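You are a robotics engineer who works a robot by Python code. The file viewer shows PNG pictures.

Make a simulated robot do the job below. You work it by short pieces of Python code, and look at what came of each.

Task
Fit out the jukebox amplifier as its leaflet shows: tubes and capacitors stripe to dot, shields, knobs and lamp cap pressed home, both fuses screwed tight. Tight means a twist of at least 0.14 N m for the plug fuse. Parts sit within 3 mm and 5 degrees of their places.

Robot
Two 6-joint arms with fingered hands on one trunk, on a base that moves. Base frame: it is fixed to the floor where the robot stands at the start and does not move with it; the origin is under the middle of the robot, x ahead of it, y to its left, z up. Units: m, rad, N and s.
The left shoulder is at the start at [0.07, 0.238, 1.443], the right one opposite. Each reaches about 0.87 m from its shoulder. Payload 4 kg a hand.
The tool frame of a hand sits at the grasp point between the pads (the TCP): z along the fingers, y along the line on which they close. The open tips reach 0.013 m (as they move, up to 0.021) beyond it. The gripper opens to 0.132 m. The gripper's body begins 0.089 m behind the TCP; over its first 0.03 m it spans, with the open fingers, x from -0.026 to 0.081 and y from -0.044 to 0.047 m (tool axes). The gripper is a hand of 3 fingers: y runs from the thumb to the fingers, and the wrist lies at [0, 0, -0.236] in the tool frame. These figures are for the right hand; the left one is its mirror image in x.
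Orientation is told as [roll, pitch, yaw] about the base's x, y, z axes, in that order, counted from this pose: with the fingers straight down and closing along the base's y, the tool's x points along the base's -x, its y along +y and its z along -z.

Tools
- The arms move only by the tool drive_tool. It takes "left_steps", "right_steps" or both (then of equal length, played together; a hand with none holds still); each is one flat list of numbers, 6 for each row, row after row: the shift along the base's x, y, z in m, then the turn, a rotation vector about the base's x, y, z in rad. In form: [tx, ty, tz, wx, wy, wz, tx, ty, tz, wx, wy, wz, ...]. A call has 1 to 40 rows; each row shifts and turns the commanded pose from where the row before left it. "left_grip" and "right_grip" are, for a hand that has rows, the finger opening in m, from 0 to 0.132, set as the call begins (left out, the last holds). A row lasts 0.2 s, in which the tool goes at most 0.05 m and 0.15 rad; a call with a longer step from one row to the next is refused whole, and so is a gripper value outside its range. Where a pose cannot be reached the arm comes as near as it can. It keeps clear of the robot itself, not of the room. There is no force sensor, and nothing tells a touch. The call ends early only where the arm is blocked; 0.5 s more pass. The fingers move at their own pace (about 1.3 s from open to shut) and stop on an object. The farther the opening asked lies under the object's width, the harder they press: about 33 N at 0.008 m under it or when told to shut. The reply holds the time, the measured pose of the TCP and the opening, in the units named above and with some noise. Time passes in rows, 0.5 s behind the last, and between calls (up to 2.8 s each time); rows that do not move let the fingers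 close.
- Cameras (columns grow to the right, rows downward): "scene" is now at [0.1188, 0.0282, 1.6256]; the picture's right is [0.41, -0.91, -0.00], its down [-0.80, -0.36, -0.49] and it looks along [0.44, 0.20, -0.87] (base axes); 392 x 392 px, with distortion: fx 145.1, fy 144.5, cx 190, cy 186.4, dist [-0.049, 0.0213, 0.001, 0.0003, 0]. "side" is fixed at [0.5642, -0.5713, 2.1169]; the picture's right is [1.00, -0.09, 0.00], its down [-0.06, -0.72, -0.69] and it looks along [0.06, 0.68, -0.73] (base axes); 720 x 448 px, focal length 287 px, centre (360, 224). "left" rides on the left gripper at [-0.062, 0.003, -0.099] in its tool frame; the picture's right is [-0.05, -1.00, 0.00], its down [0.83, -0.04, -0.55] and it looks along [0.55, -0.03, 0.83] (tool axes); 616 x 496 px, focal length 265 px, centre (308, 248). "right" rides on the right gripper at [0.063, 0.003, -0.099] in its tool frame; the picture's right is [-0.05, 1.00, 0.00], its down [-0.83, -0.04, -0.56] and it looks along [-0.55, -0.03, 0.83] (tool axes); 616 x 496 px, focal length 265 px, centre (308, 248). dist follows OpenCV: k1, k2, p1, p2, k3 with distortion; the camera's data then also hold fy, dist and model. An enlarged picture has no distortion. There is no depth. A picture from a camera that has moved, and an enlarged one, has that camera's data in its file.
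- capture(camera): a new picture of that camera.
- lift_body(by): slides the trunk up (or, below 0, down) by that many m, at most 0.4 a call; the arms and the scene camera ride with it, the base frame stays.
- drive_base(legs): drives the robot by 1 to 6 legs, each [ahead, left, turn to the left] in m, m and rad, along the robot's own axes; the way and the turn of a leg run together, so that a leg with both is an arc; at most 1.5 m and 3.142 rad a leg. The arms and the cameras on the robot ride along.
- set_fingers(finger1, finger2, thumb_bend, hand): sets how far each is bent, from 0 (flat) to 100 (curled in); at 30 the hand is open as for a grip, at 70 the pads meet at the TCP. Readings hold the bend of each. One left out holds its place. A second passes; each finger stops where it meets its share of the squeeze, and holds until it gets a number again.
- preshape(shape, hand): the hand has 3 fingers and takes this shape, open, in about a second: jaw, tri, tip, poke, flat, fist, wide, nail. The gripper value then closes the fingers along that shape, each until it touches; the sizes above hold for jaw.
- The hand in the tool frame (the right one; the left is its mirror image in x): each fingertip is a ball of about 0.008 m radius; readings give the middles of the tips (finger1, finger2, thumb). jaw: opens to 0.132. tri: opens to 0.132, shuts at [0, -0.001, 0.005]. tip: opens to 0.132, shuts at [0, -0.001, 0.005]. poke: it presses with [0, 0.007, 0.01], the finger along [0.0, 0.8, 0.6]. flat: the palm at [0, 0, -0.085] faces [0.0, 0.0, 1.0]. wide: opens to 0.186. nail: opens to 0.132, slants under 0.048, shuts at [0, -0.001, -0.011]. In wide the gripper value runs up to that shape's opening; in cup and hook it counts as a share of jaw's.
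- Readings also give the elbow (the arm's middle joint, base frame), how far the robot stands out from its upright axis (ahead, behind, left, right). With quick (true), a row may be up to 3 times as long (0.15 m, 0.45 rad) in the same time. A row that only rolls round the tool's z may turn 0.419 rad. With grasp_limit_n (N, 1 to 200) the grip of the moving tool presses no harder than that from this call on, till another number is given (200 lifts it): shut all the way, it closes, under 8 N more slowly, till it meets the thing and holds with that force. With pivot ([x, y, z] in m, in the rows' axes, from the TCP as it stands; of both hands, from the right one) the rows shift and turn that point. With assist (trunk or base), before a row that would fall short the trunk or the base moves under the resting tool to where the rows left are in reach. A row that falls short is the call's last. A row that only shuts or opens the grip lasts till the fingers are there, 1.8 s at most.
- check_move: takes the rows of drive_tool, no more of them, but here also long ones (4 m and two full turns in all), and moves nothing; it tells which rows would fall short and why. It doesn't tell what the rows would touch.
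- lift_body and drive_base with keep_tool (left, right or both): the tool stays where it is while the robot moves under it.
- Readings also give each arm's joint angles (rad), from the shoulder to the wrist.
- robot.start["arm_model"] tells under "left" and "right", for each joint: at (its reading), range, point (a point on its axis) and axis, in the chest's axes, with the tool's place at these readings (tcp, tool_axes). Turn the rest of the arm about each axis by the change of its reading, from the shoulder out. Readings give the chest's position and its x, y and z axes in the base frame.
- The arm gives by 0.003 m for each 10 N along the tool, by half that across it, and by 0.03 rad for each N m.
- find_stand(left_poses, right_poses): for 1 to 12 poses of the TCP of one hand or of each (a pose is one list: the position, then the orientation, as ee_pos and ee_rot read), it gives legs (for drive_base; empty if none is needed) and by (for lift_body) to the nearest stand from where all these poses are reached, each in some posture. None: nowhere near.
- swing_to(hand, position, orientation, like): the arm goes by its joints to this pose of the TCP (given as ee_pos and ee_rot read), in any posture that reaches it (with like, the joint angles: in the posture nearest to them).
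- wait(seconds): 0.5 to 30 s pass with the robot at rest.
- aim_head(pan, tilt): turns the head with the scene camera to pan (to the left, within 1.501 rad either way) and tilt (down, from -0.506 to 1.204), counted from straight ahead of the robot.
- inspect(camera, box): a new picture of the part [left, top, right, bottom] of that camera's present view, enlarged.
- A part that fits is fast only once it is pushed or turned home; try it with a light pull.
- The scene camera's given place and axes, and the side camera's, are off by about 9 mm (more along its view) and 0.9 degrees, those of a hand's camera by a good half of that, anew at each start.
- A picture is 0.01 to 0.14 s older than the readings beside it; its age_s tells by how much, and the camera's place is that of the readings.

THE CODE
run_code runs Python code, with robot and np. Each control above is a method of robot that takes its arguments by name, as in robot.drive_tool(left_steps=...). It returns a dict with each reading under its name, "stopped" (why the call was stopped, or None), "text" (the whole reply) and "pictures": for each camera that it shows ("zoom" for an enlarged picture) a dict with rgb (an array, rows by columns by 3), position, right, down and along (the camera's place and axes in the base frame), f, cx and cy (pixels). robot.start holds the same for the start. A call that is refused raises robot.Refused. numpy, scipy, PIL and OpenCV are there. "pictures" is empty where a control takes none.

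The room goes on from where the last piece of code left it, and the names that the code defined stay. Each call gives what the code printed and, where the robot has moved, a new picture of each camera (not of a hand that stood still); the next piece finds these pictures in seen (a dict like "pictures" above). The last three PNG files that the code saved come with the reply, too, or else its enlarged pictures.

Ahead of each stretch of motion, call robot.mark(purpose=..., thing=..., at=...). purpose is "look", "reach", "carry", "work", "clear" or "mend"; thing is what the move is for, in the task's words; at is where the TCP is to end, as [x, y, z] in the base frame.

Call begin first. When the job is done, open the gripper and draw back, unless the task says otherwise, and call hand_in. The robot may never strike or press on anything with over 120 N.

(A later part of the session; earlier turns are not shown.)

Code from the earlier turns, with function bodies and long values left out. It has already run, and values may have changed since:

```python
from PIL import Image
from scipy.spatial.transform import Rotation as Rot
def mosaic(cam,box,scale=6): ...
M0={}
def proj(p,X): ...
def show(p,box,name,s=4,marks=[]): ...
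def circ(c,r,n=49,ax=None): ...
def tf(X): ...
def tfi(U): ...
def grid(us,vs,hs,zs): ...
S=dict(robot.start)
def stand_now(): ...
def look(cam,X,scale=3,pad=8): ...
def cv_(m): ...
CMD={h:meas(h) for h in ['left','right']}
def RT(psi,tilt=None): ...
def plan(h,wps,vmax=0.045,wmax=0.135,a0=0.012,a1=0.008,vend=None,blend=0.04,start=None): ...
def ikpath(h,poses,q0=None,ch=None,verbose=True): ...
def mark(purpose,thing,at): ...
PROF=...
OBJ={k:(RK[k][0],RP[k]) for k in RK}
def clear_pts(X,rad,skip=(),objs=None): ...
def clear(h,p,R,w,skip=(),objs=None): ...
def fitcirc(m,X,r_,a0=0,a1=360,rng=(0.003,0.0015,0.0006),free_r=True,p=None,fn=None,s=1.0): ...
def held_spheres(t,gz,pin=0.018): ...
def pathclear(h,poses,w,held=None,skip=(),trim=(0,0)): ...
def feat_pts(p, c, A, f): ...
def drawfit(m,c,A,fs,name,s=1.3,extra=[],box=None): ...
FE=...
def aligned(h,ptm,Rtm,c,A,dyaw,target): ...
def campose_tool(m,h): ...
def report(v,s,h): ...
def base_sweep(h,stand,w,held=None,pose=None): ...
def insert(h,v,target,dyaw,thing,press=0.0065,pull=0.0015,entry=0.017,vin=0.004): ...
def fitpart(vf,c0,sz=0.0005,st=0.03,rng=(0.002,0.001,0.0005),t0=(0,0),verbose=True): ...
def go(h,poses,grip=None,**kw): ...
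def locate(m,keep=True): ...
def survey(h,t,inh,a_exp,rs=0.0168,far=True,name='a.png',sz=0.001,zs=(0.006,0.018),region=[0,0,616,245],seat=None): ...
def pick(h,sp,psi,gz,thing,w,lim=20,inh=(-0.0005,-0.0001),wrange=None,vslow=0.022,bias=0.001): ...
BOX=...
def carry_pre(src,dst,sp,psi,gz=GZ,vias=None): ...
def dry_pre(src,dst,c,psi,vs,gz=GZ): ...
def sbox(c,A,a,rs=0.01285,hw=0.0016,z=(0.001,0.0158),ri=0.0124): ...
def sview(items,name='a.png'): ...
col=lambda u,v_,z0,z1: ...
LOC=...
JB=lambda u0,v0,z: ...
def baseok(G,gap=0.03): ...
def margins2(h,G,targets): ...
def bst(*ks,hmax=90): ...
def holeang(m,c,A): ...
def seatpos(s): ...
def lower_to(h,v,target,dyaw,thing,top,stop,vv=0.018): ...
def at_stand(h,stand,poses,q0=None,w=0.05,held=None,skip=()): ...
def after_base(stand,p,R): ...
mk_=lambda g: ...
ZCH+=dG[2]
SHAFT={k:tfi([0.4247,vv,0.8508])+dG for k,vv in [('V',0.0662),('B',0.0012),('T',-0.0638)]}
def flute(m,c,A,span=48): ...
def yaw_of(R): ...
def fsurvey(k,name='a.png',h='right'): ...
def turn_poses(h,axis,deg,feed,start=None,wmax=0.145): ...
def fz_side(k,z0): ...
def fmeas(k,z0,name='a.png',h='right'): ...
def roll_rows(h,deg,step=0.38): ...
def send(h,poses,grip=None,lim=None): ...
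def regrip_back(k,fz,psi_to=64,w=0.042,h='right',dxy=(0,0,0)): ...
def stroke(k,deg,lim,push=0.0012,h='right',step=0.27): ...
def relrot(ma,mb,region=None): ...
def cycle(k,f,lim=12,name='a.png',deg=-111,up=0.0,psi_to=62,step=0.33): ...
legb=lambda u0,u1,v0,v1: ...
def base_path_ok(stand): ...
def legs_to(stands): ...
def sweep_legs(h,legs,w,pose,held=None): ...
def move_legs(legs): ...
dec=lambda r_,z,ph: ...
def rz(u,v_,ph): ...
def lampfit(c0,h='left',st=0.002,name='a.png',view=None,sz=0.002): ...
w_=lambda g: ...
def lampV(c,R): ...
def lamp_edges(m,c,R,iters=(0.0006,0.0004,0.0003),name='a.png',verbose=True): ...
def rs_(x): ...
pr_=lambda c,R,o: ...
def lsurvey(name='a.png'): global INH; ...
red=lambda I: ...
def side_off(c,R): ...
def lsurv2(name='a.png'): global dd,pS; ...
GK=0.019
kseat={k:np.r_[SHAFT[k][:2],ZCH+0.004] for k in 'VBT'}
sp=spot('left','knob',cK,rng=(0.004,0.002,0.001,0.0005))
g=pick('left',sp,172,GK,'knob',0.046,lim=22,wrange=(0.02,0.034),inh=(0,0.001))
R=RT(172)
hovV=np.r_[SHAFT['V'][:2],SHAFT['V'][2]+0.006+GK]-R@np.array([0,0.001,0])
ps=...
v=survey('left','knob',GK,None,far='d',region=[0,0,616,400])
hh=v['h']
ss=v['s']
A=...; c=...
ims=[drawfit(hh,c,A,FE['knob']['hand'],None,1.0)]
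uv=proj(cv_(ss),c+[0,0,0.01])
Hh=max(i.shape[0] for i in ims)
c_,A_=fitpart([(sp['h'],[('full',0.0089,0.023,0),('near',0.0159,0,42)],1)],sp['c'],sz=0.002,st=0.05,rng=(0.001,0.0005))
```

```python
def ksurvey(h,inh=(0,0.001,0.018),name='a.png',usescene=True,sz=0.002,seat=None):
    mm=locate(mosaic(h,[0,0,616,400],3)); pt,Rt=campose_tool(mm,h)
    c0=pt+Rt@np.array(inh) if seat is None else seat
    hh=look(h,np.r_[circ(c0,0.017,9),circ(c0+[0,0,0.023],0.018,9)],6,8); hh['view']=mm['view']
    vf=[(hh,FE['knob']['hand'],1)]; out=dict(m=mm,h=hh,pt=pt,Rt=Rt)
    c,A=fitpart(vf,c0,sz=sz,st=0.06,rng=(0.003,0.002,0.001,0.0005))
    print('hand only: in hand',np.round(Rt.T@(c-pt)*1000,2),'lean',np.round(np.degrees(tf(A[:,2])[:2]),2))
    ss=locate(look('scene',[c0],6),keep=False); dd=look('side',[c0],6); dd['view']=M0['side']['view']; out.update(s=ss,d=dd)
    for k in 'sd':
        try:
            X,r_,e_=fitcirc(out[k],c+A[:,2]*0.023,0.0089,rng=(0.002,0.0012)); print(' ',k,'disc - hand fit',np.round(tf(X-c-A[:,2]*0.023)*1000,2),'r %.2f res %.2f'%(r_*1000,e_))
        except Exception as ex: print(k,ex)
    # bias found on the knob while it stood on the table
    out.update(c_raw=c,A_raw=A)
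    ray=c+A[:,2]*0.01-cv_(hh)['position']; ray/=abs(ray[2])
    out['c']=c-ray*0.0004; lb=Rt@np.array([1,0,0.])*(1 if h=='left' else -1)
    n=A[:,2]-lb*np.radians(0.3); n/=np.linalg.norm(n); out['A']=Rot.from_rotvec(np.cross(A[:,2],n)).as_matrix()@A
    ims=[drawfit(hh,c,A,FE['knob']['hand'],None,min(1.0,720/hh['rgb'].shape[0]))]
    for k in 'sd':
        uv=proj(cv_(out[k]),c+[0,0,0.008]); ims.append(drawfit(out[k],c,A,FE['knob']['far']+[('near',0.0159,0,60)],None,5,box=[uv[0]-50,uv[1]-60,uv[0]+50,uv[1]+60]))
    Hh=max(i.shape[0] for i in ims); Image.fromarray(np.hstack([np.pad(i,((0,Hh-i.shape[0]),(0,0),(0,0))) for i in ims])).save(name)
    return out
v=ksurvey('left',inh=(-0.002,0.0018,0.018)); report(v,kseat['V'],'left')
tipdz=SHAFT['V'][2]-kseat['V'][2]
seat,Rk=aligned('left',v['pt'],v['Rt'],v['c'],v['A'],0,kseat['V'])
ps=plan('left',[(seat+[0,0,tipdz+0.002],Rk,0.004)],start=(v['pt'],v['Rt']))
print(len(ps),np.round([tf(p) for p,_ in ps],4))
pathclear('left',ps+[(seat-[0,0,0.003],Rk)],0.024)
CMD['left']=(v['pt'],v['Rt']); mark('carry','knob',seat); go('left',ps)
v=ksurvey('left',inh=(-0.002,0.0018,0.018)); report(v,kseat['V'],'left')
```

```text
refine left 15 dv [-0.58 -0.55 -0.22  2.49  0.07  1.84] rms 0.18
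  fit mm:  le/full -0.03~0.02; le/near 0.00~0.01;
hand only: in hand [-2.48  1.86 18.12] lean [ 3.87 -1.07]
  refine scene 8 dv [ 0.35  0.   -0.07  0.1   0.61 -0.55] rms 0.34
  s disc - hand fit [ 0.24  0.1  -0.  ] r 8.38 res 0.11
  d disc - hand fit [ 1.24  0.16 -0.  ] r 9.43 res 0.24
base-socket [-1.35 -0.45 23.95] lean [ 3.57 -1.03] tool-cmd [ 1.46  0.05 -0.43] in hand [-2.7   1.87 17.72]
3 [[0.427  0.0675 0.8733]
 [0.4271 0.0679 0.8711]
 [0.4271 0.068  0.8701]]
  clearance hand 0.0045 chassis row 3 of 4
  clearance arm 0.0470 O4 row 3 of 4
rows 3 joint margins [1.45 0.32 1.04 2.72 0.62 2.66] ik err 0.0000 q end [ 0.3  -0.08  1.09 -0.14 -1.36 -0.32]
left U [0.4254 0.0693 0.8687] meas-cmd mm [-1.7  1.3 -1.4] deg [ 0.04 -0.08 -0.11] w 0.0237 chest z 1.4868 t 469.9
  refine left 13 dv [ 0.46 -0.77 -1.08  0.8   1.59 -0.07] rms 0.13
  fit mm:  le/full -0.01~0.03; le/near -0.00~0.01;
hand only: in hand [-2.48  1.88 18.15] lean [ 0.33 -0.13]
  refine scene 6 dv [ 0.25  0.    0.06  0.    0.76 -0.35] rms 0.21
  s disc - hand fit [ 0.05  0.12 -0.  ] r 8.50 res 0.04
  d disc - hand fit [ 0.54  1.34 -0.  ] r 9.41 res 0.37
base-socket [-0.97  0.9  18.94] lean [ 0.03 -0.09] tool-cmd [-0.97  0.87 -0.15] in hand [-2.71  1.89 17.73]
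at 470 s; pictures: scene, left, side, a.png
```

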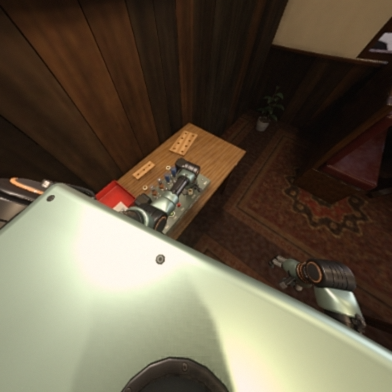

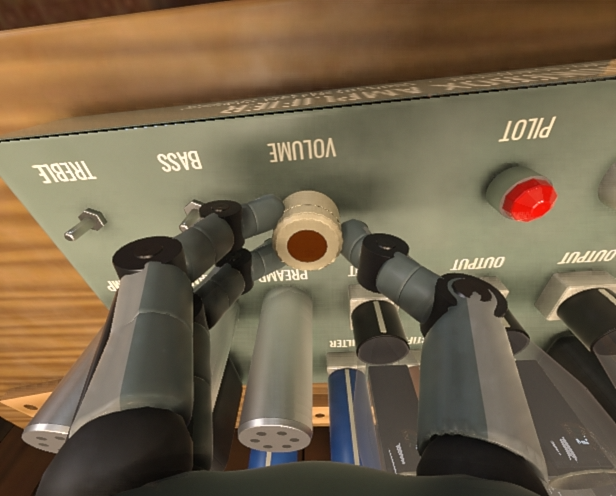

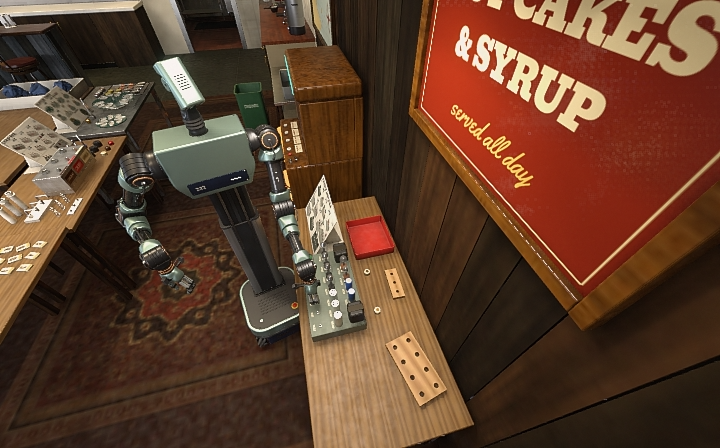

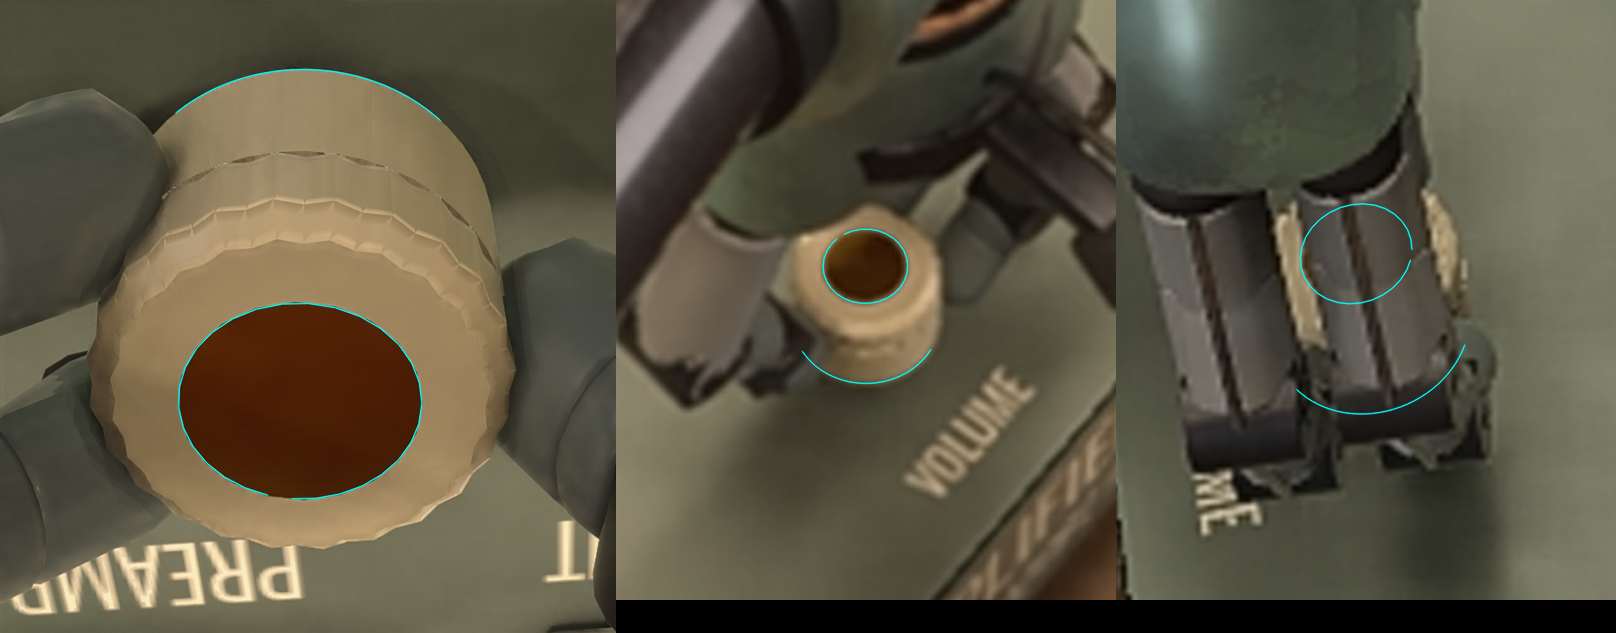

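```python
seat,Rk=insert('left',v,kseat['V'],0,'knob',press=0.0065,pull=None,entry=0.0182,vin=0.004)
v2=ksurvey('left',inh=(-0.002,0.0018,0.018)); report(v2,kseat['V'],'left'); print(S['left_gripper_width'],S['left_fingertips'])
```

```text
rows 7 joint margins [1.46 0.32 0.92 2.72 0.66 2.68] ik err 0.0000 q end [ 0.34 -0.08  0.95 -0.14 -1.26 -0.31]
left U [0.4273 0.067  0.8515] meas-cmd mm [ 0.2 -1.   7. ] deg [-0.17 -0.1   0.2 ] w 0.0252 chest z 1.4874 t 471.8
  refine left 12 dv [ 0.33 -0.4   0.06 -0.55 -0.36  0.12] rms 0.22
  fit mm:  le/full 0.00~0.04; le/near 0.00~0.01;
hand only: in hand [-2.4   1.38 15.75] lean [ 0.49 -0.07]
  refine scene 6 dv [ 0.25  0.01  0.05  0.    0.75 -0.4 ] rms 0.26
  s disc - hand fit [-0.02  0.12  0.  ] r 8.48 res 0.05
  d disc - hand fit [ 0.86 -0.04  0.  ] r 9.59 res 0.40
base-socket [-0.31 -0.15  4.21] lean [ 0.19 -0.03] tool-cmd [-0.34 -0.61  8.31] in hand [-2.64  1.39 15.33]
0.0252 [[-0.0121, 0.0187, 0.0029], [0.0123, 0.0154, 0.0041], [-0.0008, -0.0194, 0.0033]]
at 472 s; pictures: scene, left, side, a.png
```

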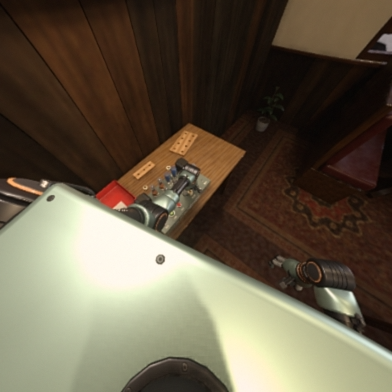

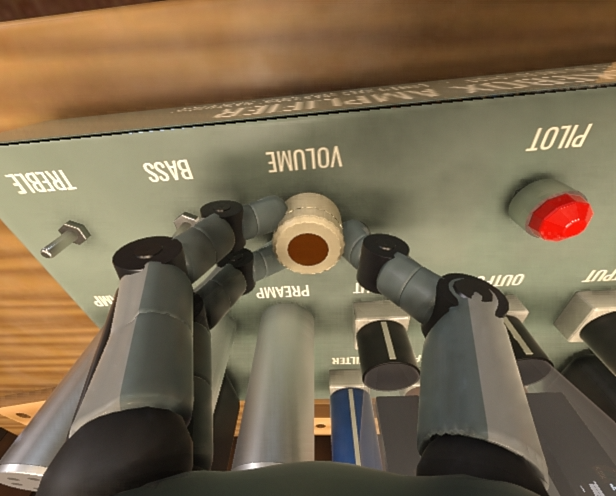

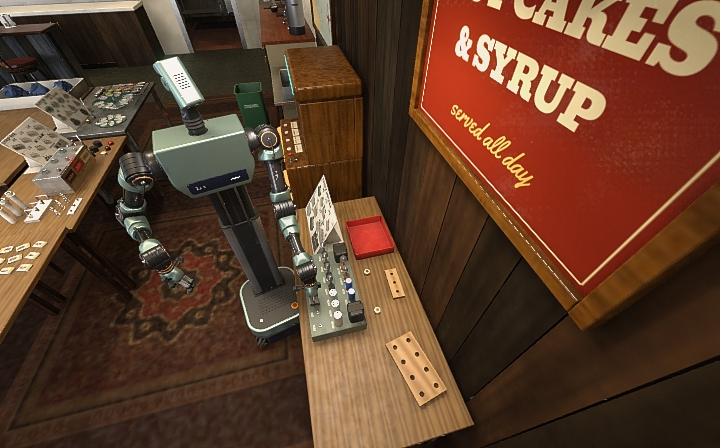

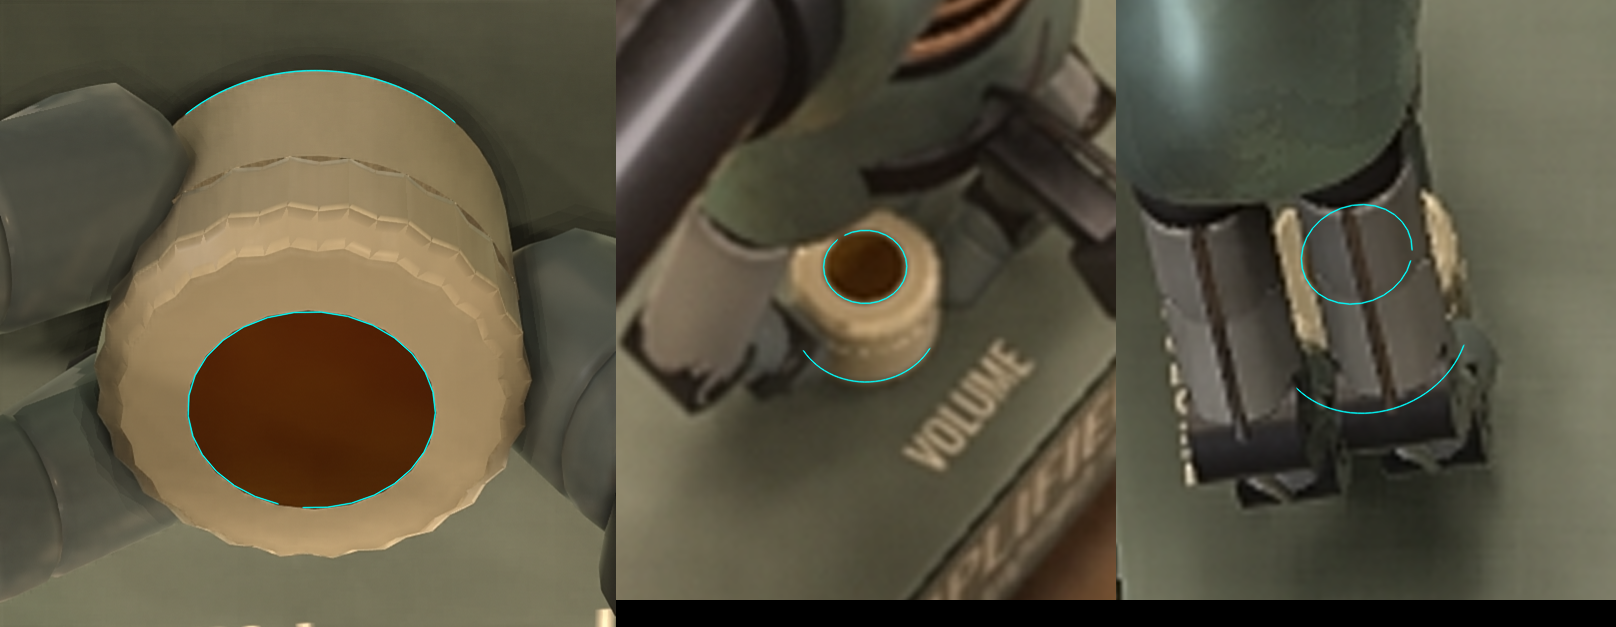

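```python
XT=SHAFT['T']; 
hh=look('left',np.r_[circ(np.r_[XT[:2],ZCH],0.012,9),circ(XT,0.006,9)],6,8); hh['view']=v2['m']['view']
p=cv_(hh); H_,W_=hh['rgb'].shape[:2]
mk=[circ(np.r_[XT[:2],z],0.0032,24) for z in (ZCH+0.004,0.8374,XT[2])]
a=show(p,[0,0,W_,H_],None,1.5,mk); b=np.array(Image.fromarray(hh['rgb']).resize((a.shape[1],a.shape[0]),Image.LANCZOS))
Image.fromarray(np.hstack([a,b])).save('a.png')
dd=look('side',[SHAFT['T']],6); dd['view']=M0['side']['view']; uv=proj(cv_(dd),XT-[0,0,0.01])
a=show(cv_(dd),[uv[0]-30,uv[1]-30,uv[0]+30,uv[1]+30],None,12,[]); Image.fromarray(a).save('b.png')
```

```text
at 472 s; pictures: a.png, b.png
```

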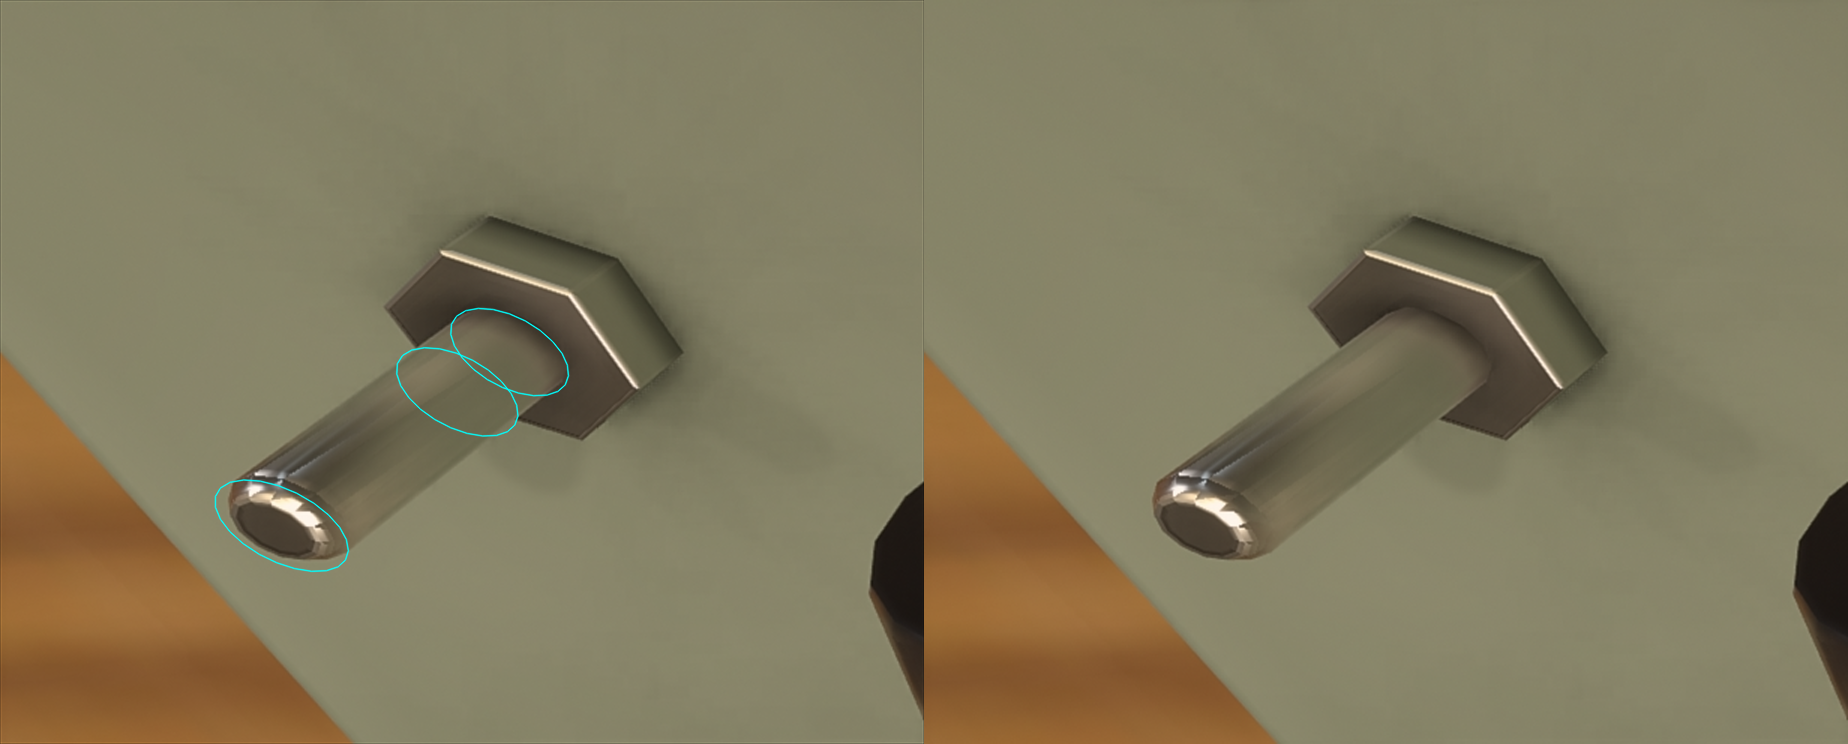

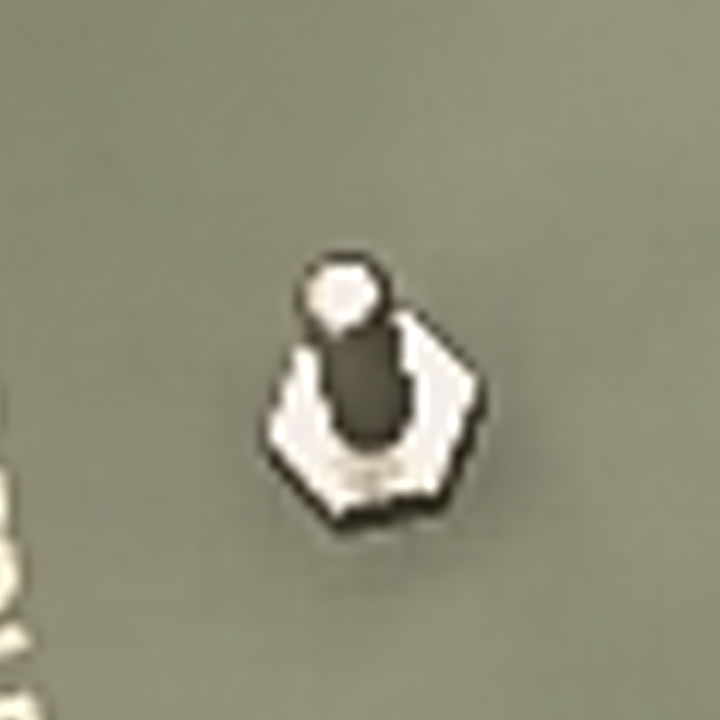

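```python
hh=v2['h']; p=cv_(hh); c,A=v2['c_raw'],v2['A_raw']; H_,W_=hh['rgb'].shape[:2]
mk=[feat_pts(p,c,A,('near',0.016,z,40))[0] for z in (0.012,0.013,0.014,0.017)]
Image.fromarray(show(p,[150,50,500,300],None,4,mk)).save('a.png')
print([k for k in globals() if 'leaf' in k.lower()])
import os; print([f for f in os.listdir('.') if f.endswith('.png')])
```

```text
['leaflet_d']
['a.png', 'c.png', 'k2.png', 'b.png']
at 472 s; pictures: a.png
```

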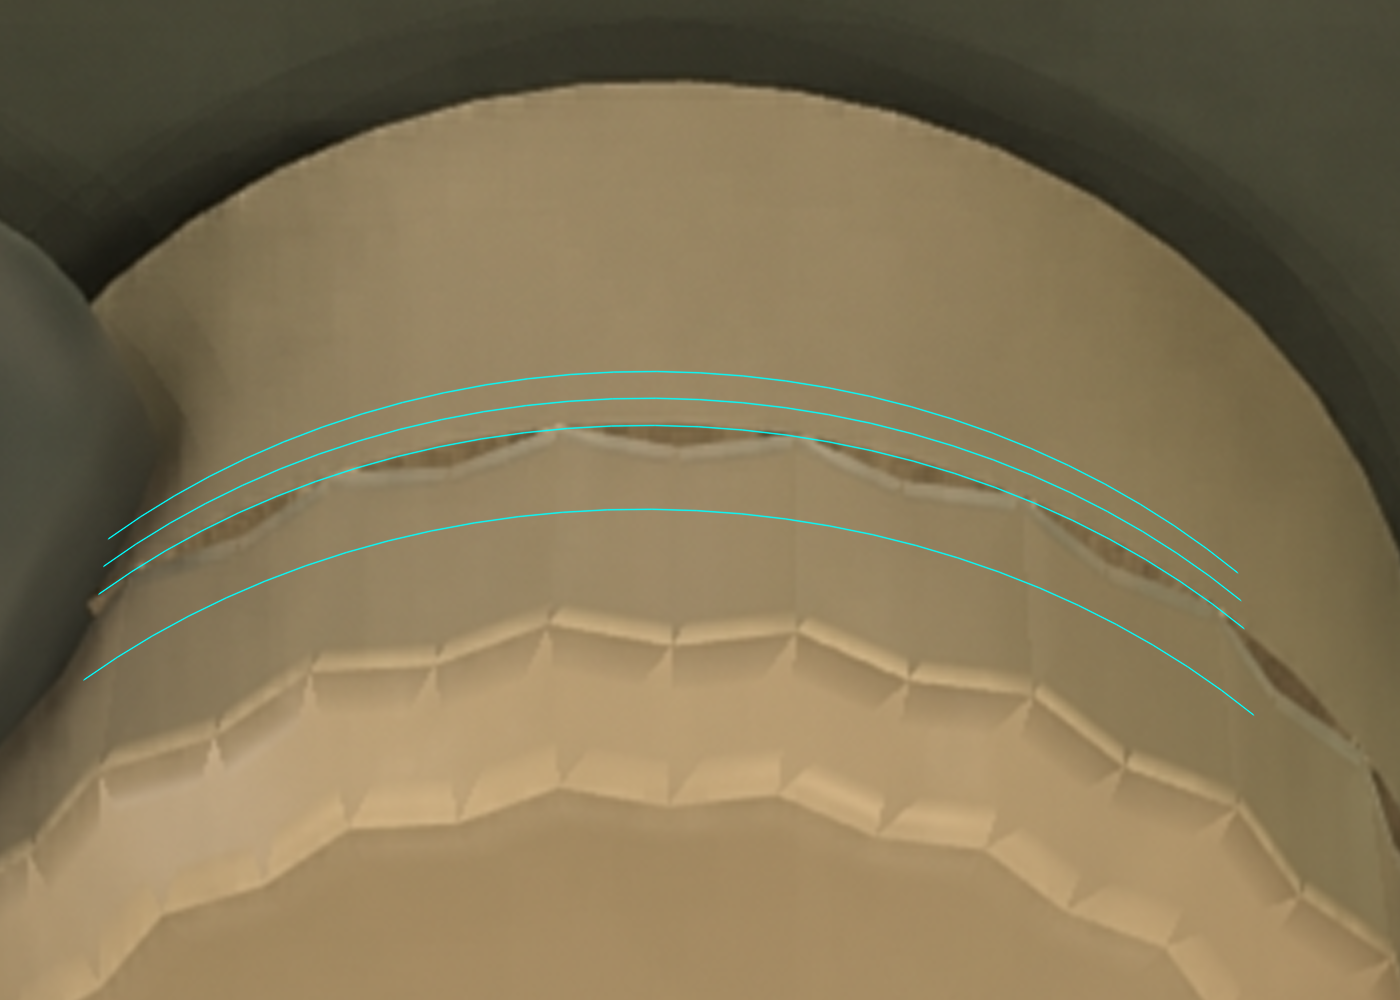

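```python
p0,Rc=CMD['left']; pm=v2['pt']
tgt=np.r_[p0[:2],pm[2]+0.0022]
mark('work','knob',tgt)
go('left',[(p0+(tgt-p0)*0.45,Rc),(p0+(tgt-p0)*0.85,Rc),(tgt,Rc)])
v3=ksurvey('left',inh=(-0.002,0.0018,0.017)); report(v3,kseat['V'],'left'); print(S['left_gripper_width'],S['left_fingertips'])
```

```text
rows 3 joint margins [1.48 0.32 0.92 2.72 0.71 2.69] ik err 0.0000 q end [ 0.33 -0.08  0.99 -0.14 -1.3  -0.31]
left U [0.427  0.0684 0.8538] meas-cmd mm [-0.2  0.4 -1.2] deg [-0.02  0.11  0.03] w 0.0245 chest z 1.4866 t 472.8
  refine left 13 dv [ 0.25 -0.99 -0.97 -0.33  1.12 -0.61] rms 0.25
  fit mm:  le/full -0.02~0.03; le/near 0.00~0.01;
hand only: in hand [-2.54  1.74 16.96] lean [ 0.36 -0.09]
  refine scene 6 dv [ 0.28 -0.    0.11  0.02  0.79 -0.46] rms 0.26
  s disc - hand fit [ 0.04  0.15 -0.  ] r 8.50 res 0.06
  d disc - hand fit [ 0.71  0.29 -0.  ] r 9.47 res 0.33
base-socket [-0.49 -0.03  4.57] lean [ 0.06 -0.05] tool-cmd [-0.35 -0.19 -0.62] in hand [-2.78  1.75 16.54]
0.0245 [[-0.0117, 0.0192, 0.0038], [0.0115, 0.0165, 0.004], [-0.0007, -0.0191, 0.004]]
at 473 s; pictures: scene, side, a.png
```

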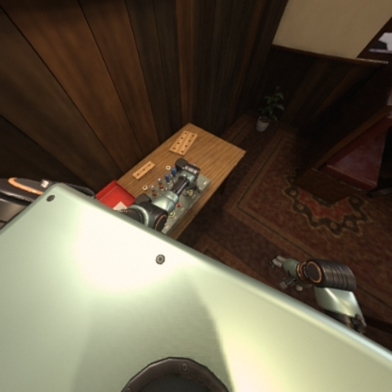

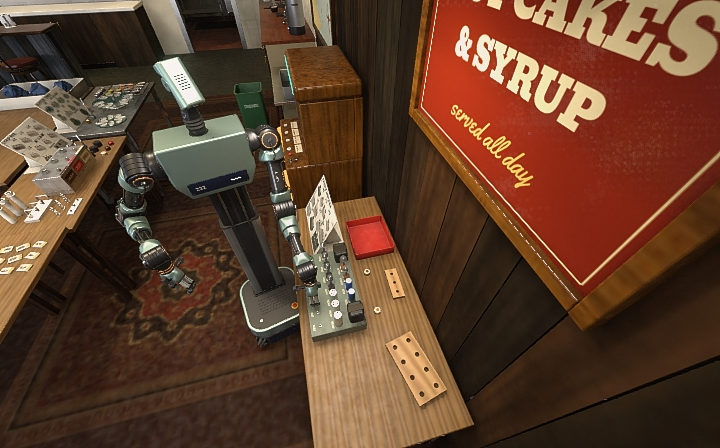

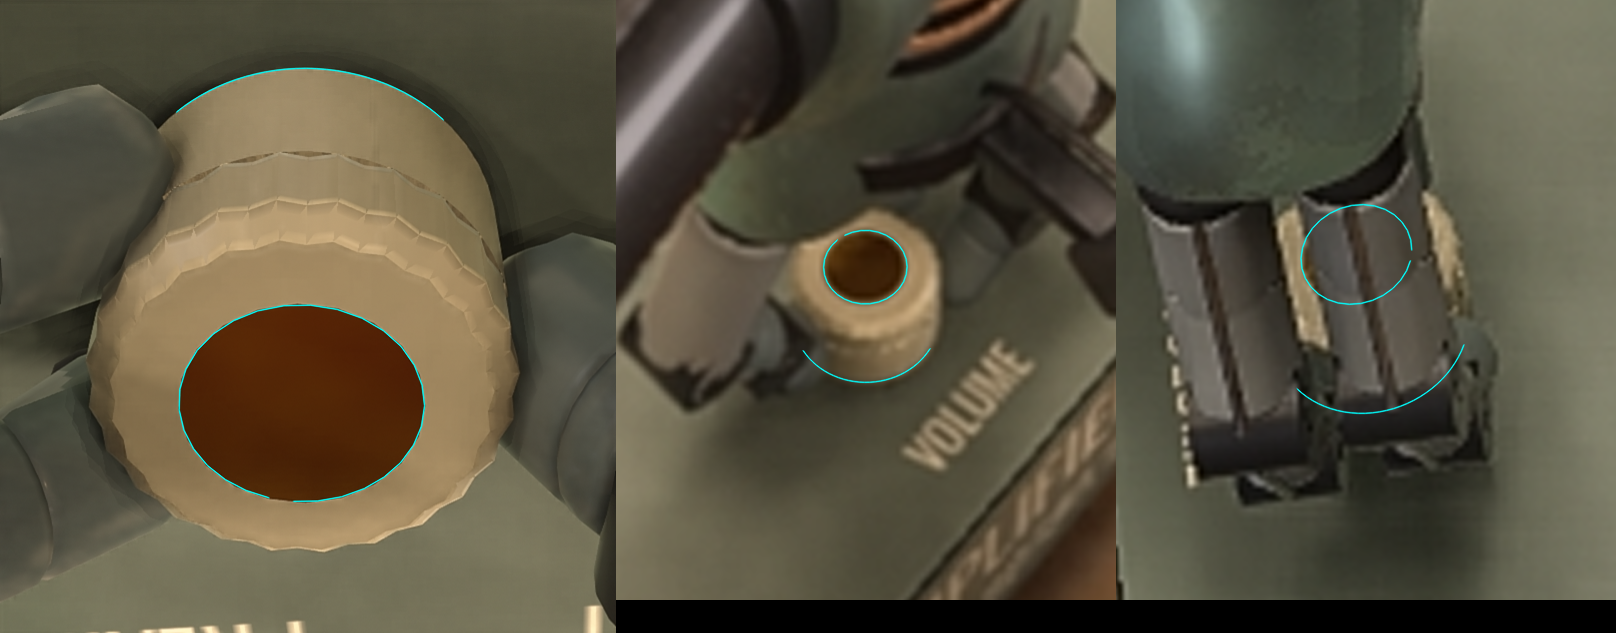

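```python
p0,Rc=CMD['left']; tgt=p0+[0,0,0.0008]
go('left',[(tgt,Rc)])
v4=ksurvey('left',inh=(-0.002,0.0018,0.017)); report(v4,kseat['V'],'left'); print('knob moved',np.round(tf(v4['c']-v3['c'])*1000,2),'tool moved',np.round(tf(v4['pt']-v3['pt'])*1000,2))
```

```text
rows 1 joint margins [1.47 0.32 0.98 2.72 0.7  2.69] ik err 0.0000 q end [ 0.32 -0.08  1.02 -0.14 -1.31 -0.31]
left U [0.427  0.0685 0.8539] meas-cmd mm [-0.1  0.5 -1.9] deg [0.09 0.03 0.04] w 0.0238 chest z 1.4867 t 473.5
  refine left 13 dv [-0.31 -0.4  -1.46  1.45  0.37  1.64] rms 0.17
  fit mm:  le/full -0.02~0.03; le/near -0.00~0.01;
hand only: in hand [-2.6   1.82 17.15] lean [ 0.37 -0.07]
  refine scene 6 dv [ 0.26 -0.01  0.09  0.04  0.74 -0.44] rms 0.25
  s disc - hand fit [0.06 0.13 0.  ] r 8.51 res 0.05
  d disc - hand fit [0.41 0.31 0.  ] r 9.22 res 0.43
base-socket [-0.5  -0.02  4.59] lean [ 0.07 -0.03] tool-cmd [-0.3  -0.15 -1.21] in hand [-2.83  1.83 16.73]
knob moved [-0.01  0.    0.02] tool moved [0.05 0.04 0.22]
at 473 s; pictures: scene, side, a.png
```

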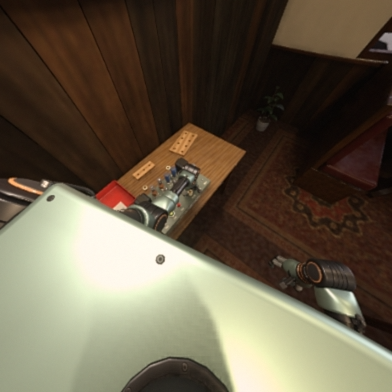

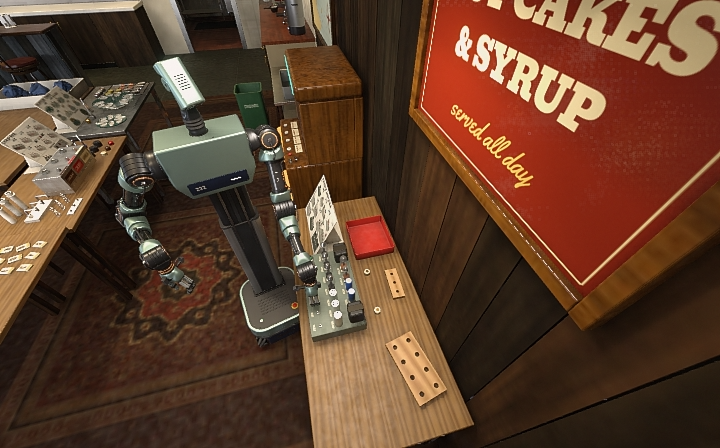

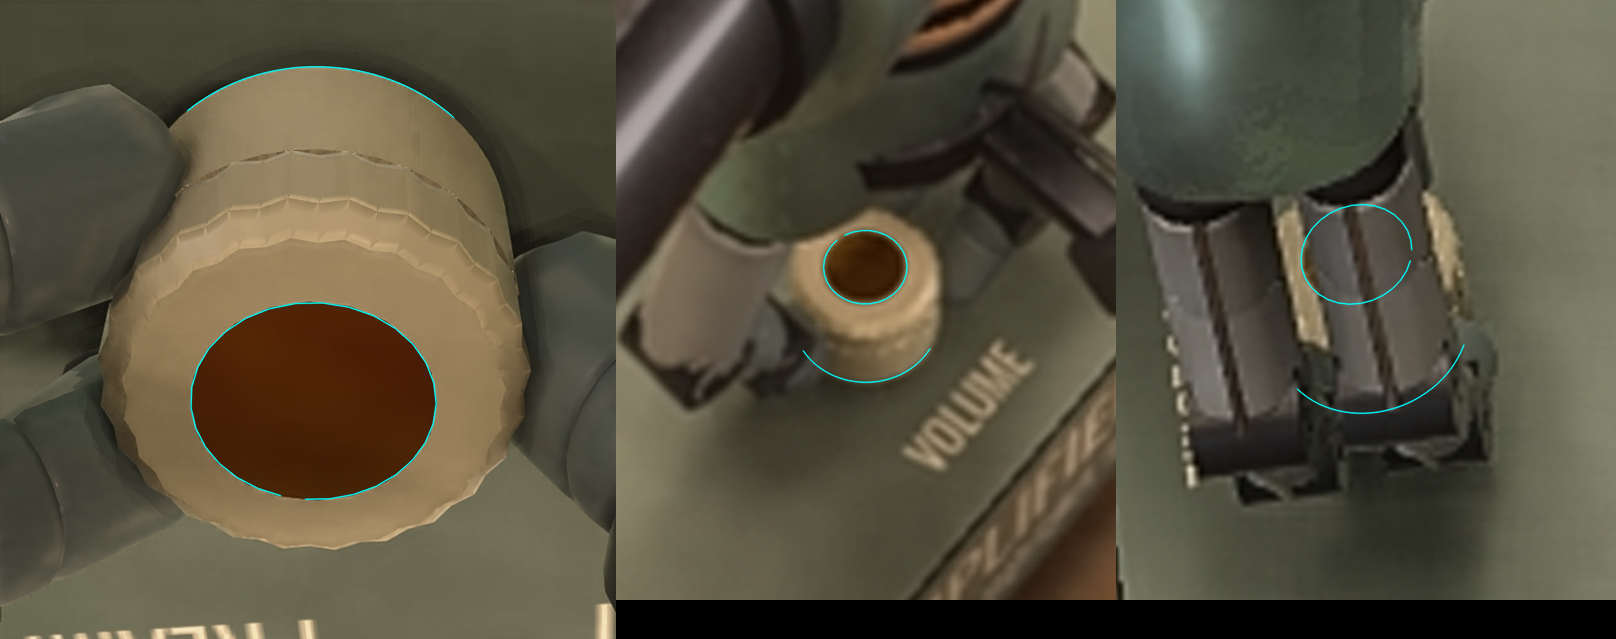

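```python
for k in kseat: kseat[k][2]=0.8371
OBJ['k1']=('knob',kseat['V'].copy())
print({k:np.round(LOC[k],3).tolist() for k in LOC if k in ('k2','k3','B','T','V')})
print({k:(OBJ[k][0],np.round(tf(OBJ[k][1]),3).tolist()) for k in OBJ}); print(BOX); print(stand_now())
```

```text
{'k2': [[0.721, 0.205, 0.778], [0.721, 0.205, 0.88]], 'k3': [[0.712, -0.027, 0.778], [0.712, -0.027, 0.88]], 'V': [[0.425, 0.066, 0.85], [0.425, 0.066, 0.9]], 'B': [[0.425, 0.001, 0.85], [0.425, 0.001, 0.9]], 'T': [[0.425, -0.064, 0.85], [0.425, -0.064, 0.9]]}
{'R1': ('rect', [0.595, 0.211, 0.846]), 'R2': ('rect', [0.595, 0.148, 0.846]), 'F1': ('cap', [0.595, 0.086, 0.846]), 'F2': ('cap', [0.595, 0.026, 0.846]), 'O1': ('out', [0.511, 0.316, 0.845]), 'O2': ('out', [0.511, 0.246, 0.845]), 'O3': ('out', [0.51, 0.176, 0.845]), 'O4': ('out', [0.51, 0.106, 0.845]), 'P3': ('shield', [0.51, -0.071, 0.83]), 'P2': ('shield', [0.51, -0.014, 0.831]), 'P1': ('shield', [0.51, 0.043, 0.831]), 'k2': ('knob', [0.722, 0.204, 0.759]), 'k3': ('knob', [0.713, -0.028, 0.759]), 'H1': ('holder', [0.425, 0.316, 0.829]), 'H2': ('holder', [0.425, 0.246, 0.829]), 'f2': ('fuse', [0.425, 0.246, 0.832]), 'f1': ('fuse', [0.425, 0.316, 0.832]), 'cap': ('lamp', [0.425, 0.176, 0.833]), 'k1': ('knob', [0.425, 0.066, 0.837])}
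{'trafoR': ([0.561, -0.089, 0.8], [0.629, -0.015, 0.906]), 'bandR': ([0.559, -0.066, 0.8], [0.631, -0.038, 0.908]), 'trafoL': ([0.559, 0.266, 0.8], [0.632, 0.342, 0.908]), 'chassis': ([0.377, -0.103, 0.76], [0.642, 0.354, 0.83]), 'wall': ([0.946, -2, 0], [2, 2, 3]), 'table': ([0.329, -0.573, 0.72], [0.943, 0.821, 0.76]), 'tray': ([0.681, 0.311, 0.76], [0.917, 0.579, 0.81]), 'srack': ([0.81, 0.013, 0.76], [0.882, 0.189, 0.78]), 'juke': ([0.3, 1.07, 0], [0.946, 1.8, 1.6])}
(np.float64(0.10933419012694338), np.float64(0.5106373809948558), np.float64(-76.6433578098194), 1.4867)
at 473 s; pictures: none, as the robot has not moved
```

```python
Gs=grid(np.arange(-0.05,0.26,0.02),np.arange(-0.3,0.6,0.025),np.arange(-100,10,5.),[1.487]); Gs=Gs[baseok(Gs,0.04)]
T2=LOC['k2']+[[0.70,0.19,1.0],[0.46,0.03,1.0]]+LOC['B']
T3=LOC['k3']+[[0.70,-0.03,0.96],[0.46,-0.064,0.96]]+LOC['T']
m2=margins2('left',Gs,T2); m3=margins2('left',Gs,T3); mall=np.minimum(m2,m3)
st0=stand_now(); dist=np.hypot(Gs[:,0]-st0[0],Gs[:,1]-st0[1])+0.3*np.abs(np.radians(Gs[:,2]-st0[2]))
for thr in (0.1,0.15,0.2,0.25,0.3):
    ok=mall>thr
    if ok.any():
        i=np.where(ok)[0][np.argsort(dist[ok])[:3]]; print(thr,[(np.round(Gs[j],3).tolist(),round(mall[j],2),round(dist[j],2)) for j in i])
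print('best',Gs[mall.argmax()],mall.max())
for nm,Tg in [('k2',LOC['k2']),('k3',LOC['k3']),('B',LOC['B']),('T',LOC['T'])]:
    print(nm,'from here',margins2('left',np.array([list(st0)]),Tg))
```

```text
best [  0.15   -0.125 -30.      1.487] -0.11737227102737843
k2 from here [-1.]
k3 from here [-1.]
B from here [-1.]
T from here [-1.]
at 473 s; pictures: none, as the robot has not moved
```

```python
print({k:S[k] for k in S if k not in ('pictures','text')}.keys()); print(S['text'][:1500] if 'text' in S else '')
print({t:PROF[t][-1][1] for t in PROF})
T2=LOC['k2']+[[0.70,0.12,0.92],[0.65,0.06,0.955],[0.46,0.0,0.955]]+LOC['B']
T3=LOC['k3']+[[0.66,-0.04,0.945],[0.46,-0.064,0.955]]+LOC['T']
Gs=grid(np.arange(-0.05,0.28,0.01),np.arange(-0.4,0.6,0.025),np.arange(-100,30,5.),[1.487]); Gs=Gs[baseok(Gs,0.04)]
m2=margins2('left',Gs,T2); m3=margins2('left',Gs,T3); mall=np.minimum(m2,m3)
dist=np.hypot(Gs[:,0]-st0[0],Gs[:,1]-st0[1])+0.3*np.abs(np.radians(Gs[:,2]-st0[2]))
for thr in (0.03,0.06,0.1,0.15,0.2):
    ok=mall>thr
    if ok.any():
        i=np.where(ok)[0][np.argsort(dist[ok])[:3]]; print(thr,[(np.round(Gs[j],3).tolist(),round(mall[j],2),round(dist[j],2)) for j in i])
print('best',Gs[mall.argmax()],mall.max())
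```

```text
dict_keys(['stopped', 'clock', 'left_ee_pos', 'left_ee_rot', 'left_gripper_width', 'left_shape', 'left_bend', 'left_fingertips', 'left_joint angles', 'left_elbow', 'right_ee_pos', 'right_ee_rot', 'right_gripper_width', 'right_shape', 'right_bend', 'right_fingertips', 'right_joint angles', 'right_elbow', 'trunk travel left (down, up)', 'robot x, y, heading', 'stands out', 'chest position', 'chest axes', 'head pan, tilt', 'arm_model', "right joints allow a turn about the tool's z of", 'right hand out of reach, approached as far as the arm can', "left joints allow a turn about the tool's z of", 'cut short'])
clock: 0.0
left_ee_pos: [0.4517, 0.2685, 1.0032]
left_ee_rot: [0.002, 0.002, 0.001]
left_gripper_width: 0.132
left_shape: jaw
left_bend: [30.0, 30.0, 30.0]
left_fingertips: [[-0.0119, 0.0744, 0.0043], [0.0125, 0.0741, 0.0051], [0.0, -0.0748, 0.0036]]
left_joint angles: [0.166, 0.126, 0.0, 1.845, 0.136, -2.007, 1.607]
left_elbow: [0.1537, 0.2778, 1.1337]
right_ee_pos: [0.3981, -0.4466, 1.0767]
right_ee_rot: [0.0, 0.003, -0.001]
right_gripper_width: 0.132
right_shape: jaw
right_bend: [30.0, 30.0, 30.0]
right_fingertips: [[0.0122, 0.0739, 0.0053], [-0.0115, 0.0741, 0.0049], [0.0, -0.0746, 0.0033]]
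right_joint angles: [-0.068, 1.1, 0.0, 1.946, 1.105, -1.672, -1.237]
right_elbow: [0.0912, -0.5213, 1.296]
trunk travel left (down, up): [-0.888, 0.052]
robot x, y, heading: [-0.0003, 0.0002, 0.002]
stands out: [0.54, 0.235, 0.353, 0.6]
chest position: [0.0028, -0.0016, 1.4431]
chest axes: [[1.0, 0.0, -0.0019], [0.0, 1.0, 0.0008], [0.0019, -0.0008, 1.0]]
head pan, tilt: [0.422, 1.061]
{'out': 0.118, 'rect': 0.102, 'cap': 0.076, 'pre': 0.066, 'shield': 0.0882, 'fuse': 0.0345, 'knob': 0.023, 'holder': 0.02, 'fuse2': 0.0345, 'lamp': 0.023}
0.03 [([0.15, 0.275, -80.0, 1.487], np.float64(0.11), np.float64(0.26)), ([0.15, 0.3, -85.0, 1.487], np.float64(0.07), np.float64(0.26)), ([0.16, 0.275, -80.0, 1.487], np.float64(0.07), np.float64(0.26))]
0.06 [([0.15, 0.275, -80.0, 1.487], np.float64(0.11), np.float64(0.26)), ([0.15, 0.3, -85.0, 1.487], np.float64(0.07), np.float64(0.26)), ([0.16, 0.275, -80.0, 1.487], np.float64(0.07), np.float64(0.26))]
0.1 [([0.15, 0.275, -80.0, 1.487], np.float64(0.11), np.float64(0.26)), ([0.16, 0.3, -85.0, 1.487], np.float64(0.13), np.float64(0.26)), ([0.13, 0.25, -80.0, 1.487], np.float64(0.11), np.float64(0.28))]
0.15 [([0.14, 0.25, -80.0, 1.487], np.float64(0.16), np.float64(0.28)), ([0.12, 0.2, -75.0, 1.487], np.float64(0.17), np.float64(0.32)), ([0.12, 0.175, -75.0, 1.487], np.float64(0.16), np.float64(0.34))]
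best [  0.09    0.05  -60.      1.487] 0.18824232495936533
at 473 s; pictures: none, as the robot has not moved
```

```python
for k in ('k2','k3'):
    c=OBJ[k][1]
    print(k,[(ps_,round(min(clear('left',c+[0,0,GK+dz],RT(ps_),0.046,skip=(k,'table'))[0] for dz in (0,0.03,0.06,0.1)),3),clear('left',c+[0,0,GK],RT(ps_),0.046,skip=(k,'table'))[1]) for ps_ in range(60,300,15)])
OBJ['kB']=('knob',kseat['B'].copy())
for k in ('B','T'):
    c=kseat[k]
    print(k,[(ps_,round(min(clear('left',c+[0,0,0.015+dz],RT(ps_),0.044,skip=('chassis',)+(('kB',) if k=='B' else ()))[0] for dz in (0,0.03,0.06)),3),clear('left',c+[0,0,0.015],RT(ps_),0.044,skip=('chassis',)+(('kB',) if k=='B' else ()))[1]) for ps_ in range(120,250,10)])
OBJ.pop('kB')
print('V open',clear('left',*CMD['left'],0.044,skip=('chassis','k1')))
```

```text
k2 [(60, np.float64(0.017), 'chassis'), (75, np.float64(0.014), 'chassis'), (90, np.float64(0.016), 'chassis'), (105, np.float64(0.014), 'chassis'), (120, np.float64(0.017), 'chassis'), (135, np.float64(0.022), 'chassis'), (150, np.float64(0.026), 'trafoL'), (165, np.float64(0.026), 'R1'), (180, np.float64(0.027), 'R1'), (195, np.float64(0.029), 'R1'), (210, np.float64(0.038), 'R2'), (225, np.float64(0.031), 'chassis'), (240, np.float64(0.023), 'chassis'), (255, np.float64(0.017), 'chassis'), (270, np.float64(0.016), 'chassis'), (285, np.float64(0.017), 'chassis')]
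k3 [(60, np.float64(0.007), 'chassis'), (75, np.float64(0.005), 'chassis'), (90, np.float64(0.006), 'chassis'), (105, np.float64(0.005), 'chassis'), (120, np.float64(0.007), 'chassis'), (135, np.float64(0.013), 'chassis'), (150, np.float64(0.007), 'trafoR'), (165, np.float64(-0.0), 'trafoR'), (180, np.float64(-0.001), 'bandR'), (195, np.float64(-0.001), 'bandR'), (210, np.float64(0.004), 'bandR'), (225, np.float64(0.014), 'bandR'), (240, np.float64(0.013), 'chassis'), (255, np.float64(0.008), 'chassis'), (270, np.float64(0.006), 'chassis'), (285, np.float64(0.008), 'chassis')]
B [(120, np.float64(0.011), 'P1'), (130, np.float64(0.014), 'P1'), (140, np.float64(0.017), 'k1'), (150, np.float64(0.011), 'k1'), (160, np.float64(0.006), 'k1'), (170, np.float64(0.002), 'k1'), (180, np.float64(0.001), 'k1'), (190, np.float64(0.002), 'k1'), (200, np.float64(0.006), 'k1'), (210, np.float64(0.011), 'k1'), (220, np.float64(0.013), 'P2'), (230, np.float64(0.006), 'P2'), (240, np.float64(0.002), 'P2')]
T [(120, np.float64(0.014), 'P2'), (130, np.float64(0.016), 'P2'), (140, np.float64(0.017), 'kB'), (150, np.float64(0.011), 'kB'), (160, np.float64(0.006), 'kB'), (170, np.float64(0.002), 'kB'), (180, np.float64(0.001), 'kB'), (190, np.float64(0.002), 'kB'), (200, np.float64(0.006), 'kB'), (210, np.float64(0.011), 'kB'), (220, np.float64(0.017), 'P3'), (230, np.float64(0.009), 'P3'), (240, np.float64(0.003), 'P3')]
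V open (np.float64(0.04105776055265488), 'O4')
at 473 s; pictures: none, as the robot has not moved
```

```python
stK=(0.14,0.25,-80)
p0,Rc=CMD['left']; Rup=RT(165); up=tfi([0.425,0.066,0.935])
psu=plan('left',[(p0+[0,0,0.035],Rc,0.022),(up,Rup)],blend=0.01); pathclear('left',psu,0.044,skip=('k1','chassis'))
base_path_ok(stK); base_sweep('left',stK,0.044,pose=(up,Rup)); base_sweep('right',stK,0.046)
pa,Ra=after_base(stK,up,Rup); print('after',np.round(tf(pa),3),yaw_of(Ra))
PS=138; RK=RT(PS); c3=OBJ['k3'][1]; c2=OBJ['k2'][1]
hov3=c3+[0,0,GK+0.04]; hov2=c2+[0,0,GK+0.04]
q0=ikpath('left',psu,verbose=False)[2][-1]
r1=plan('left',[(tfi([0.68,-0.16,0.92]),RK),(hov3+[0,0,0.07],RK),(hov3,RK)],blend=[0.1,0.04],start=(pa,Ra))
Q=at_stand('left',stK,r1,q0=q0,w=0.046)
g3=c3+[0,0,GK]; hovB=np.r_[SHAFT['B'][:2],SHAFT['B'][2]+0.006+GK]; hovT=np.r_[SHAFT['T'][:2],SHAFT['T'][2]+0.006+GK]
def heldclear(ps,skip):
    hs=held_spheres('knob',GK,0); o=[clear_pts(hs[:,:3]@R.T+p,hs[:,3],skip) for p,R in ps]; i=min(range(len(o)),key=lambda i:o[i][0]); print('   held %.4f %s'%o[i],i,'of',len(o))
c1=plan('left',[(g3+[0,0,0.03],RK,0.02),(np.r_[g3[:2],0.955],RK),(np.r_[hovB[:2],0.955],RK),(hovB+[0,0,0.015],RK),(hovB,RK,0.012)],blend=[0.01,0.05,0.04,0.01],start=(g3,RK))
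Q=at_stand('left',stK,c1,q0=Q[-1],w=0.026,skip=('k3','table')); heldclear(c1,('k3','table'))
sB=kseat['B']+[0,0,0.017]
r2=plan('left',[(np.r_[sB[:2],0.955],RK,0.03),(tfi([0.66,0.045,0.955]),RK),(tfi([0.72,0.15,0.90]),RK),(hov2+[0,0,0.04],RK),(hov2,RK)],blend=[0.04,0.08,0.05,0.03],start=(sB,RK))
Q=at_stand('left',stK,r2,q0=Q[-1],w=0.046,skip=('k3',))
g2=c2+[0,0,GK]
c2p=plan('left',[(g2+[0,0,0.05],RK,0.025),(tfi([0.72,0.13,0.915]),RK),(tfi([0.66,0.03,0.955]),RK),(np.r_[hovT[:2],0.955],RK),(hovT+[0,0,0.015],RK),(hovT,RK,0.012)],blend=[0.03,0.05,0.08,0.04,0.01],start=(g2,RK))
Q=at_stand('left',stK,c2p,q0=Q[-1],w=0.026,skip=('k2','k3','table')); heldclear(c2p,('k2','k3','table'))
```

```text
clearance hand 0.0427 O4 row 0 of 6
  clearance arm 0.0544 O4 row 0 of 6
base path gap to legs/shelf 0.02 column ok True u range 0.109 0.14
  base sweep left 0.0460 O4
  base sweep right 0.4643 table
after [ 0.429 -0.212  0.935] 161.64335780981938
left (0.14, 0.25, -80) margins [1.16 0.34 0.88 2.2  0.4  1.73] err 0.0000 q1 -0.06..0.64 q6 -0.50..-1.27 arm 0.055 bandR hand 0.024 chassis
left (0.14, 0.25, -80) margins [0.78 0.4  0.45 2.06 0.3  1.64] err 0.0000 q1 -0.00..0.79 q6 -1.37..-0.91 arm 0.043 bandR hand 0.015 chassis
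   held 0.0168 P2 9 of 17
left (0.14, 0.25, -80) margins [0.33 0.4  0.44 1.74 0.32 1.77] err 0.0000 q1 -0.00..1.15 q6 -0.91..-1.23 arm 0.066 P2 hand 0.016 F2
left (0.14, 0.25, -80) margins [0.39 0.36 0.57 1.76 0.27 1.64] err 0.0000 q1 -0.04..1.15 q6 -1.36..-0.91 arm 0.068 R1 hand 0.018 F2
   held 0.0139 F2 9 of 19
at 473 s; pictures: none, as the robot has not moved
```

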